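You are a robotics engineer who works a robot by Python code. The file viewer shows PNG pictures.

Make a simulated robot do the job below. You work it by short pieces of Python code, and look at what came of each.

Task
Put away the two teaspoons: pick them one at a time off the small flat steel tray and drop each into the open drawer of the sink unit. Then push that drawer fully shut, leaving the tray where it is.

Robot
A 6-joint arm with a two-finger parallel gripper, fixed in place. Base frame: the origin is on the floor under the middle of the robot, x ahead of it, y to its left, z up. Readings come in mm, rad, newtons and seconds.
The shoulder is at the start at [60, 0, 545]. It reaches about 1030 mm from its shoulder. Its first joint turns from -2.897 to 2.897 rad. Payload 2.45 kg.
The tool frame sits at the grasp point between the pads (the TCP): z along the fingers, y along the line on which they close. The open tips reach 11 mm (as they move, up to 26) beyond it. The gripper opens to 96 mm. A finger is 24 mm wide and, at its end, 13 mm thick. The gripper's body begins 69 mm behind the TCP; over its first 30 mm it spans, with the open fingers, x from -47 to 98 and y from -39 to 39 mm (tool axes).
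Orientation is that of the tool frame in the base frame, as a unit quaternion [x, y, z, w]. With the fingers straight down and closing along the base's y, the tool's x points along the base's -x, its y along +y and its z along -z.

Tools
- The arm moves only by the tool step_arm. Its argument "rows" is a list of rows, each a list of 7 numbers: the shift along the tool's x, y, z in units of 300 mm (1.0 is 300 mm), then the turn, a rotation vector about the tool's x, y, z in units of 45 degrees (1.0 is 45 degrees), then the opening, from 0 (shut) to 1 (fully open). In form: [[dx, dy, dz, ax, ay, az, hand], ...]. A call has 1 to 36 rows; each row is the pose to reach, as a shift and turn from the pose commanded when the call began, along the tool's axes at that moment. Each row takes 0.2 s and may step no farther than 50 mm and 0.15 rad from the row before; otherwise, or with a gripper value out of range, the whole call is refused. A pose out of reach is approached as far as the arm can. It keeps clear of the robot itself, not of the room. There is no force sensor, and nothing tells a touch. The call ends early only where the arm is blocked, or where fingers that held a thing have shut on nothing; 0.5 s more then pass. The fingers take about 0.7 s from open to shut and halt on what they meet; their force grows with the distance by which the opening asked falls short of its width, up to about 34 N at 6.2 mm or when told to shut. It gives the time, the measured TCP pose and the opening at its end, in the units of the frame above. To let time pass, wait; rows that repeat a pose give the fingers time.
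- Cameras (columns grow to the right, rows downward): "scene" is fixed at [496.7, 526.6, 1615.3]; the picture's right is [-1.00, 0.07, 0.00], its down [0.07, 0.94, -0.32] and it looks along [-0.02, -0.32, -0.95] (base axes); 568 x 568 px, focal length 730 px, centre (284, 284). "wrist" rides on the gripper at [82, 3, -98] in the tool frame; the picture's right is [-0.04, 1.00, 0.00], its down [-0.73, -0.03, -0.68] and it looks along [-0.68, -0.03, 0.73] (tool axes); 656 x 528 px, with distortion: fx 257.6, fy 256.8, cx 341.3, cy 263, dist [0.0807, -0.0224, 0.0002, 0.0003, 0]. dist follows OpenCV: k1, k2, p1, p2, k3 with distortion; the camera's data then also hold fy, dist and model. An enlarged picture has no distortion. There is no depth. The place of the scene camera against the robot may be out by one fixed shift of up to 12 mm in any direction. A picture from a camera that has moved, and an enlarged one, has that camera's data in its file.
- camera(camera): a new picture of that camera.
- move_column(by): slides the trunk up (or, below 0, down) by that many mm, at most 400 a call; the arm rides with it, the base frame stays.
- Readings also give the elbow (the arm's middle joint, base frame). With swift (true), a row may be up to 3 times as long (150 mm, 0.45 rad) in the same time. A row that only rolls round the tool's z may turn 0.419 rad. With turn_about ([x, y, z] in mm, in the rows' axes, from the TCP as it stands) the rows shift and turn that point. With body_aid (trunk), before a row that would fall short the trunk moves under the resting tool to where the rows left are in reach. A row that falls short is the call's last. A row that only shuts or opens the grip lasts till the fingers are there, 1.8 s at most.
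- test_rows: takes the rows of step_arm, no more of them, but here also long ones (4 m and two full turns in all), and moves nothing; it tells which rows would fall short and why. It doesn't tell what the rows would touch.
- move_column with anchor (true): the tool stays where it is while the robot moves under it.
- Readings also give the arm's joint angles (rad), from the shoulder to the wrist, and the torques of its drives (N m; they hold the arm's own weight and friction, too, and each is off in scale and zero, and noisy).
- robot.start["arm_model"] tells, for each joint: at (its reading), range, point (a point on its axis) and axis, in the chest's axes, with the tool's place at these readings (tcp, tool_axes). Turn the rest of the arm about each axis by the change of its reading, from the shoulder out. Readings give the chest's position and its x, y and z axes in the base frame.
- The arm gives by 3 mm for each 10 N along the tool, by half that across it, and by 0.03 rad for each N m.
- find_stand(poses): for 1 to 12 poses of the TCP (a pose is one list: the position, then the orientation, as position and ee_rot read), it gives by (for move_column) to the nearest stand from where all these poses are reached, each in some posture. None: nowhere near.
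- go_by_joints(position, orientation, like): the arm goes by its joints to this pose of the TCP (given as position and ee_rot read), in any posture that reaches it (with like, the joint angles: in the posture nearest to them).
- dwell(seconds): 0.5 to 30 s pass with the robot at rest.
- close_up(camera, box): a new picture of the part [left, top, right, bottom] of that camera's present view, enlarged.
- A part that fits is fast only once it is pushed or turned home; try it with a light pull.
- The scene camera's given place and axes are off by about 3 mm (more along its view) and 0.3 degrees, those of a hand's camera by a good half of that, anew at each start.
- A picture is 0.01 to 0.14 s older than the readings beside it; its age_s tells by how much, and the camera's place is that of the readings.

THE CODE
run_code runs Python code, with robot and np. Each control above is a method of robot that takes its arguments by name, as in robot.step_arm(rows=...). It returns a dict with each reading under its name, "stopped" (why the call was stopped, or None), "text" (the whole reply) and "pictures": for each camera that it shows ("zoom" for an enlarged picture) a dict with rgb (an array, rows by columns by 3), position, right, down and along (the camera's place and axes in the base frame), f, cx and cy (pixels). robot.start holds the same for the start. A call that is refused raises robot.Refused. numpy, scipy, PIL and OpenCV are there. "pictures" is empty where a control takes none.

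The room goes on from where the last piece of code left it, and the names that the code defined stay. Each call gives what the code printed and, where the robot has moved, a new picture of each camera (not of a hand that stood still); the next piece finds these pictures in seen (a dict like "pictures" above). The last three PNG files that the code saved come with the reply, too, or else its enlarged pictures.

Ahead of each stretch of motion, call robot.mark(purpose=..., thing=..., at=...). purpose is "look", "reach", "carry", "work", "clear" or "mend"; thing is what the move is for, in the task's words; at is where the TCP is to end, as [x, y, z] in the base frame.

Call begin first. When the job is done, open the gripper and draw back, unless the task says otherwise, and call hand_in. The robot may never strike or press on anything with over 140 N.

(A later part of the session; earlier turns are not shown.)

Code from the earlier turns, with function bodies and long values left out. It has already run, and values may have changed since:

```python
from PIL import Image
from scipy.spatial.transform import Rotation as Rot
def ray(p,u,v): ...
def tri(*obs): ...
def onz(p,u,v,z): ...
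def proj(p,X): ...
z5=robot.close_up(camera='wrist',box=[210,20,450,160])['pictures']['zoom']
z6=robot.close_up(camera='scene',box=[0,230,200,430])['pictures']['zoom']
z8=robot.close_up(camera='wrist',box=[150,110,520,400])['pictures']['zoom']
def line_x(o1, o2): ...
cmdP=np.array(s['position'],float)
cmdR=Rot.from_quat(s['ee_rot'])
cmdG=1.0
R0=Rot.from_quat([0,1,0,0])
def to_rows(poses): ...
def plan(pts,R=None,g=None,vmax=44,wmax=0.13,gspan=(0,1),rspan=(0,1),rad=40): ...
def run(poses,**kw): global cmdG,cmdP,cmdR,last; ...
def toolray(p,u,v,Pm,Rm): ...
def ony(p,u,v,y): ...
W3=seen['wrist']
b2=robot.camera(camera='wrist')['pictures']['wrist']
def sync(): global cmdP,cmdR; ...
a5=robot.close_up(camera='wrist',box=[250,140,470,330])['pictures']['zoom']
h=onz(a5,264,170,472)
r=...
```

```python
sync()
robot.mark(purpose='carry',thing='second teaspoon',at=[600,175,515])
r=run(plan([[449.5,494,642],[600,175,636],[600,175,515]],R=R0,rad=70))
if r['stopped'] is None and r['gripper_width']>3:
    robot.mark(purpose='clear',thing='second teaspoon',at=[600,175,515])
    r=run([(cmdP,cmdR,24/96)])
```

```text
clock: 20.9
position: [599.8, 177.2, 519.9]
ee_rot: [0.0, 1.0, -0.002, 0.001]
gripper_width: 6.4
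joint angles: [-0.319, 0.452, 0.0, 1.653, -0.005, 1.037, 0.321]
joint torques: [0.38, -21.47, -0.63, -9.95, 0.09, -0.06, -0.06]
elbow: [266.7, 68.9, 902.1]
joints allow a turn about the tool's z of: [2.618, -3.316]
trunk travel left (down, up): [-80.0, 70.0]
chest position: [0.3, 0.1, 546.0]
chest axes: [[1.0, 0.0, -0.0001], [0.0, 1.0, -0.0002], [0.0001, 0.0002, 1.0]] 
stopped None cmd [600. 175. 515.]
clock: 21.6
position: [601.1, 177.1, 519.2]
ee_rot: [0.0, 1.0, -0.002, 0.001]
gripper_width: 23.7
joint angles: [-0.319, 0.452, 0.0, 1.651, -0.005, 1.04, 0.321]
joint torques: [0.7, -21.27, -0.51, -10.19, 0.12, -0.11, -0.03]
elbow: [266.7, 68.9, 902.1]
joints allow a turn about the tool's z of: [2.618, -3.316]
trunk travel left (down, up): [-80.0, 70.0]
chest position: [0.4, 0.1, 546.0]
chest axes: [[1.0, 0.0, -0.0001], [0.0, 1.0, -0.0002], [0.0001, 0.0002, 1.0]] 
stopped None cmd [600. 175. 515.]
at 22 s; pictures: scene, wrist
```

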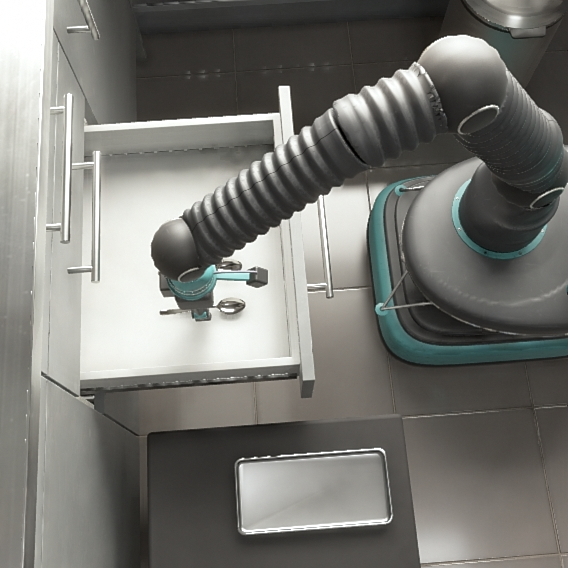

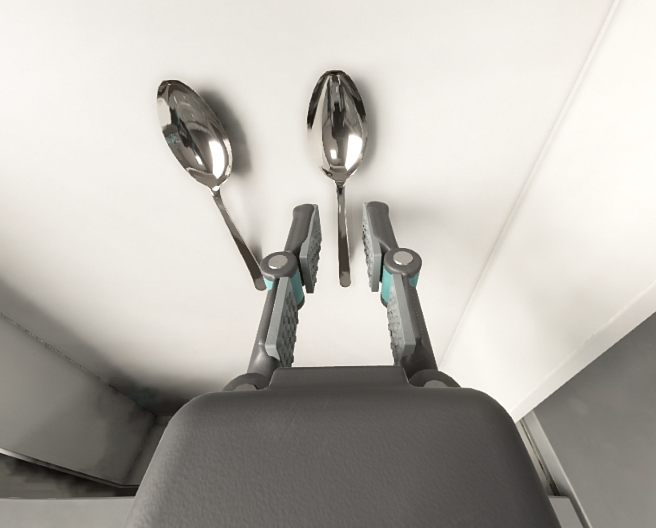

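```python
sync()
def Rt(a): return Rot.from_euler('y',-a,degrees=True)*R0
def pushP(xbar,a,zbar=512):
    return np.array([xbar,82,zbar])-Rt(a).apply([-18,0,11])
print(Rt(12).apply([0,0,1]),pushP(400,12),pushP(731,30))
P=pushP(380,12)
ps=plan([[601,177,645],[P[0]-4,82,645],P],R=Rt(12),rspan=(0.25,0.85),rad=60)
t=robot.test_rows(rows=to_rows(ps+[(pushP(x,a),Rt(a),cmdG) for x,a in [(400,12),(450,15),(550,21),(700,30),(735,30)]]))['text'];print(t)
if t.startswith('every row'):
    robot.mark(purpose='reach',thing='drawer handle',at=[float(v) for v in P])
    r=run(ps)
```

```text
[ 0.20791169  0.         -0.9781476 ] [380.10631459  82.         519.01721317] [709.91154273  82.         512.52627944]
every row is in reach
clock: 25.0
position: [357.3, 81.8, 518.4]
ee_rot: [0.001, 0.995, 0.0, 0.104]
gripper_width: 23.7
joint angles: [-0.318, -0.216, 0.0, 2.51, -0.106, 0.653, 0.396]
joint torques: [0.06, -5.75, -0.6, -9.1, -0.11, -0.62, -0.03]
elbow: [11.4, -14.5, 959.5]
joints allow a turn about the tool's z of: [2.618, -3.316]
trunk travel left (down, up): [-80.0, 70.0]
chest position: [0.3, 0.1, 546.0]
chest axes: [[1.0, 0.0, 0.0], [0.0, 1.0, -0.0001], [0.0, 0.0001, 1.0]] 
stopped None cmd [360.1  82.  519. ]
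at 25 s; pictures: scene, wrist
```

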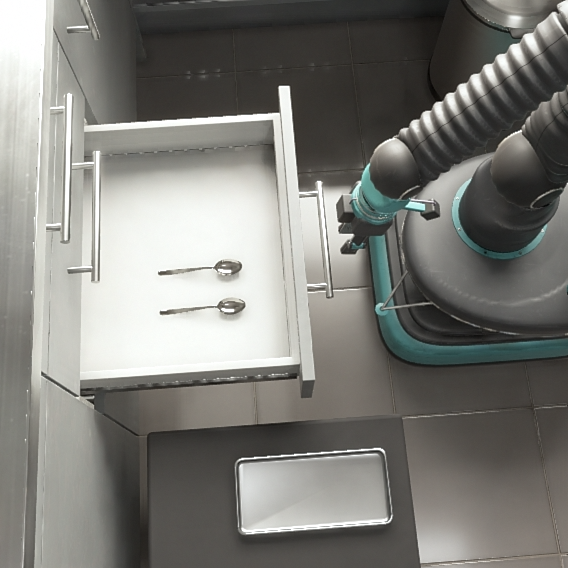

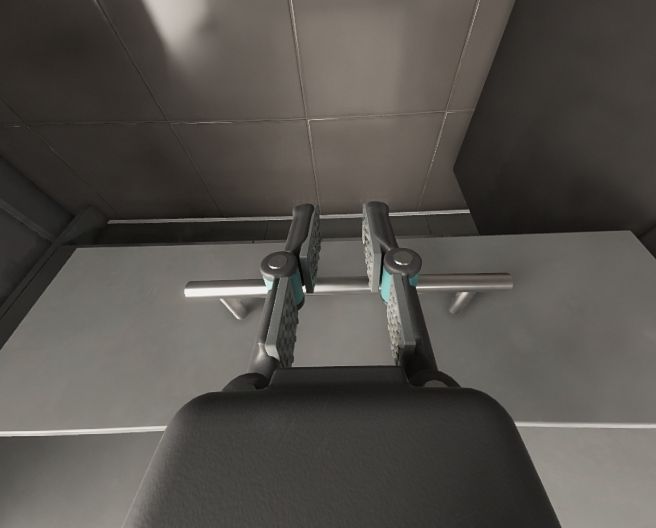

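```python
W4=seen['wrist']
A=tri((W4,513,281),(z5,542,176));B=tri((W4,185,290),(z5,81,198));print(A,B)
print('upper handle',tri((W3,101,503),(z8,440,388)))
zb=(A[0][2]+B[0][2])/2
sync()
if abs(zb-512)<6:
    steps=np.array([8,11,11,14,20,26,28,28,28,28,28,28,26,22,16,10,5],float)
    x0=cmdP[0]+20;xs=x0+np.cumsum(steps)/steps.sum()*(715-x0)
    ps=[]
    for x in xs:
        a=float(np.interp(x,[400,690],[12,30]));ps.append((pushP(x,a,zb),Rt(a),cmdG))
    robot.mark(purpose='work',thing='drawer',at=[float(v) for v in ps[-1][0]])
    r=run(ps)
    c1=robot.close_up(camera='scene',box=[20,250,200,430])['pictures']['zoom']
```

```text
(array([401.6, 185.2, 513.7]), [1.2, 1.2]) (array([401.3, -17.5, 514.4]), [1.3, 1.3])
upper handle (array([734.7, 185.3, 657.2]), [1.6, 1.6])
clock: 28.8
position: [695.6, 82.3, 513.7]
ee_rot: [0.0, 0.967, 0.0, 0.256]
gripper_width: 23.7
joint angles: [-0.155, 0.412, 0.0, 1.817, -0.192, 0.408, 0.312]
joint torques: [0.82, -22.56, -0.69, -12.11, -0.2, -1.7, -0.04]
elbow: [263.8, 32.0, 907.8]
joints allow a turn about the tool's z of: [2.618, -3.316]
trunk travel left (down, up): [-80.0, 70.0]
chest position: [0.4, 0.1, 545.9]
chest axes: [[1.0, 0.0003, -0.0002], [-0.0003, 1.0, -0.0002], [0.0002, 0.0002, 1.0]] 
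stopped None cmd [693.9  82.  514.6]
at 29 s; pictures: scene, wrist, 042_zoom.png
```

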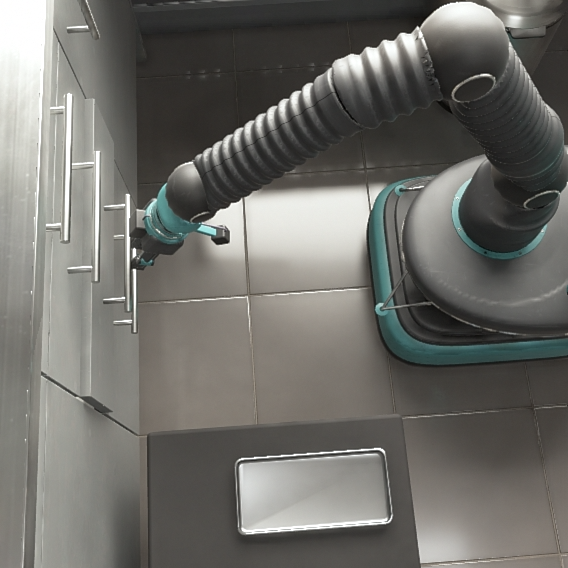

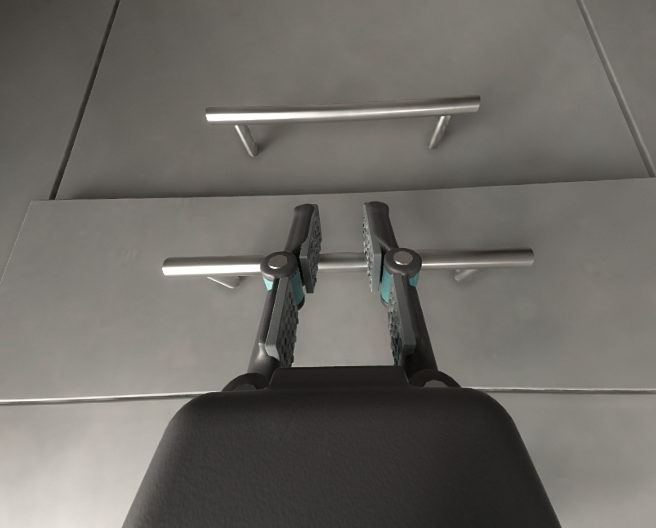

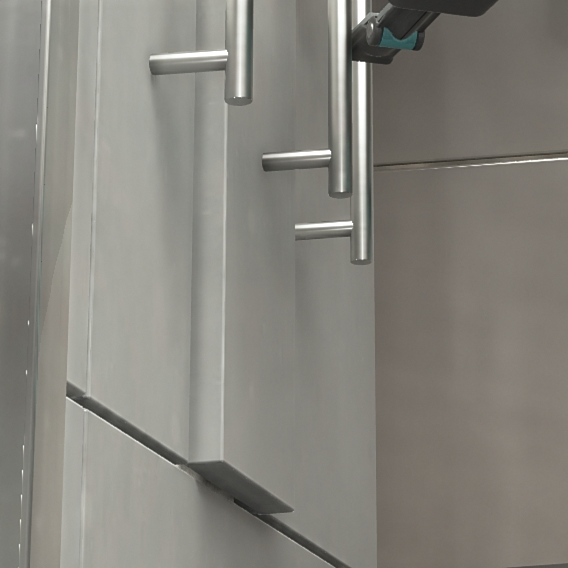

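```python
f=onz(c1,222,460,582.3);u=ony(z6,226,469,f[1]);hb=onz(c1,340,193,514);hu=ony(c1,238,100,hb[1]);print(f,u,hb,hu)
rest=(u[0]-f[0]+hu[0]-hb[0])/2;print(rest)
if 10<rest<24:
    sync();d=rest+3.5
    robot.mark(purpose='work',thing='drawer',at=[float(v) for v in cmdP+[d,0,0]])
    r=run([(cmdP+np.array([d*k,0,0]),cmdR,cmdG) for k in (.22,.48,.7,.87,1)])
    c2=robot.close_up(camera='scene',box=[20,250,200,430])['pictures']['zoom']
```

```text
[757.3 326.1 582.3] [769.9 326.1 592.6] [717.3 183.4 514. ] [732.  183.4 661.1]
13.650000000000034
clock: 30.3
position: [709.7, 82.5, 514.7]
ee_rot: [0.0, 0.967, 0.0, 0.256]
gripper_width: 23.7
joint angles: [-0.15, 0.44, 0.0, 1.768, -0.178, 0.428, 0.293]
joint torques: [1.26, -21.18, -0.46, -13.41, -0.17, -2.57, -0.11]
elbow: [269.2, 33.2, 903.7]
joints allow a turn about the tool's z of: [2.618, -3.316]
trunk travel left (down, up): [-80.0, 70.0]
chest position: [0.2, 0.1, 546.0]
chest axes: [[1.0, 0.0002, 0.0001], [-0.0002, 1.0, -0.0001], [-0.0001, 0.0001, 1.0]] 
stopped None cmd [712.8  82.3 513.7]
at 30 s; pictures: scene, wrist, 045_zoom.png
```

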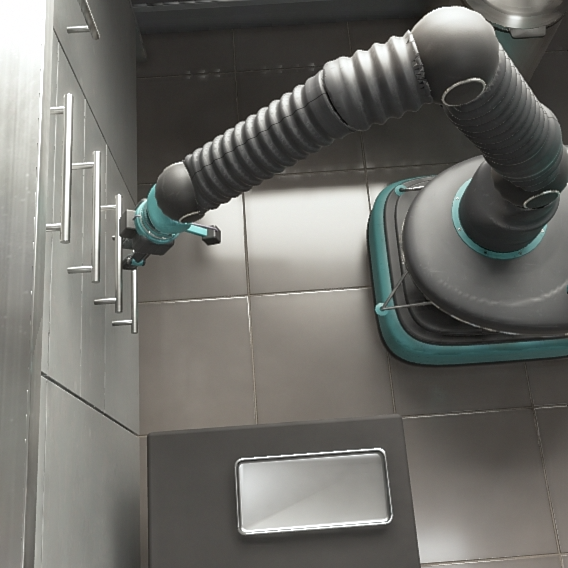

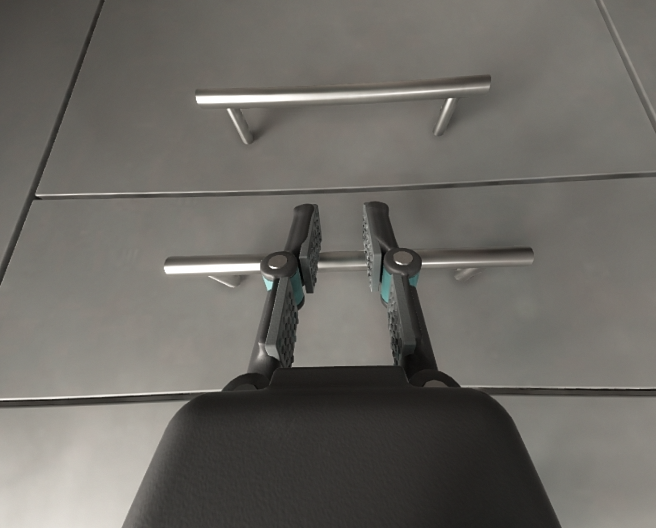

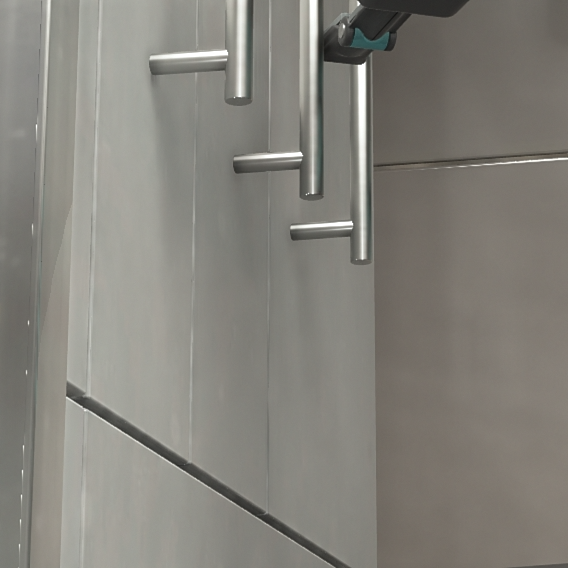

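```python
sync()
robot.mark(purpose='clear',thing='drawer',at=[560,82,610])
r=run(plan([[560,82,610]],g=1.0,gspan=(0.2,0.95),vmax=36))
c3=robot.close_up(camera='scene',box=[20,250,200,430])['pictures']['zoom']
c4=robot.close_up(camera='scene',box=[220,410,410,568])['pictures']['zoom']
```

```text
clock: 32.4
position: [562.5, 82.9, 609.5]
ee_rot: [0.0, 0.966, 0.002, 0.259]
gripper_width: 95.6
joint angles: [-0.206, 0.017, 0.0, 2.084, -0.199, 0.534, 0.351]
joint torques: [0.85, -11.89, -0.19, -11.17, 0.04, -0.89, -0.11]
elbow: [104.0, 8.5, 959.2]
joints allow a turn about the tool's z of: [2.618, -3.316]
trunk travel left (down, up): [-80.0, 70.0]
chest position: [0.3, 0.1, 546.0]
chest axes: [[1.0, 0.0, -0.0001], [0.0, 1.0, -0.0001], [0.0001, 0.0001, 1.0]] 
stopped None cmd [560.  82. 610.]
at 32 s; pictures: scene, wrist, 048_zoom.png, 049_zoom.png
```

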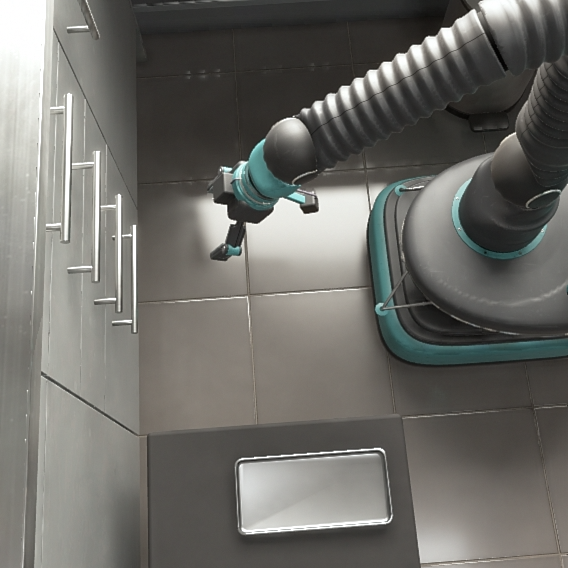

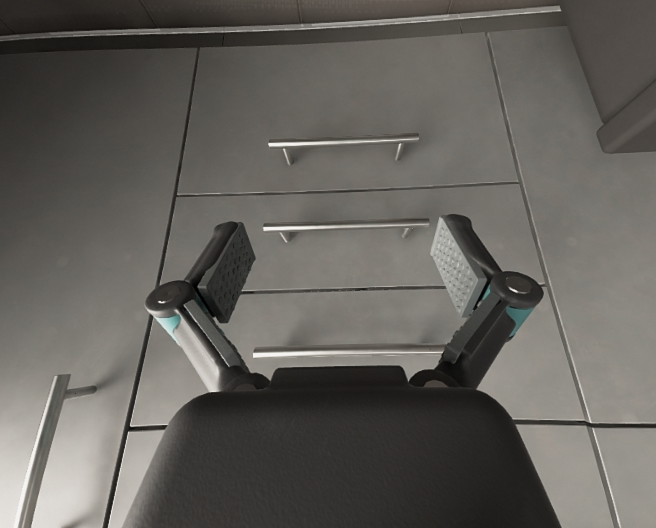

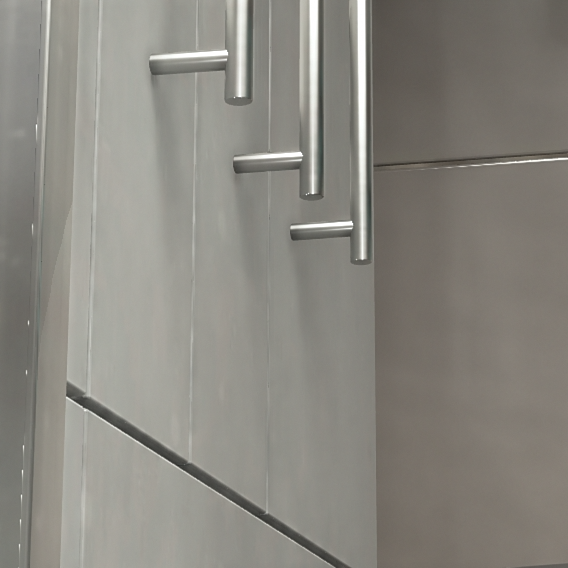

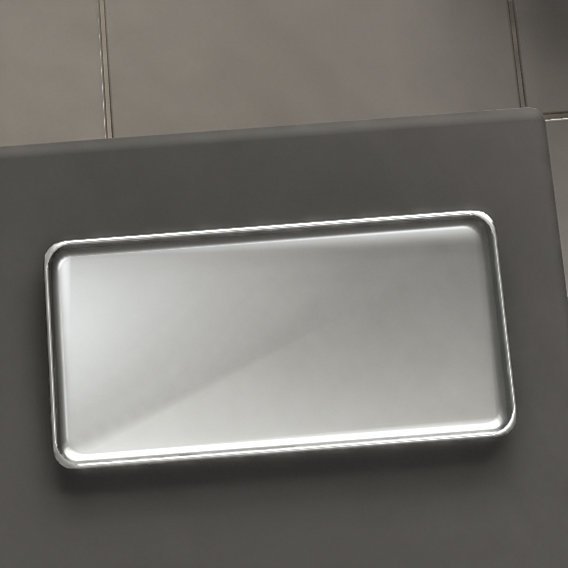

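Request:
hand_in()

```text
Handed in.
```

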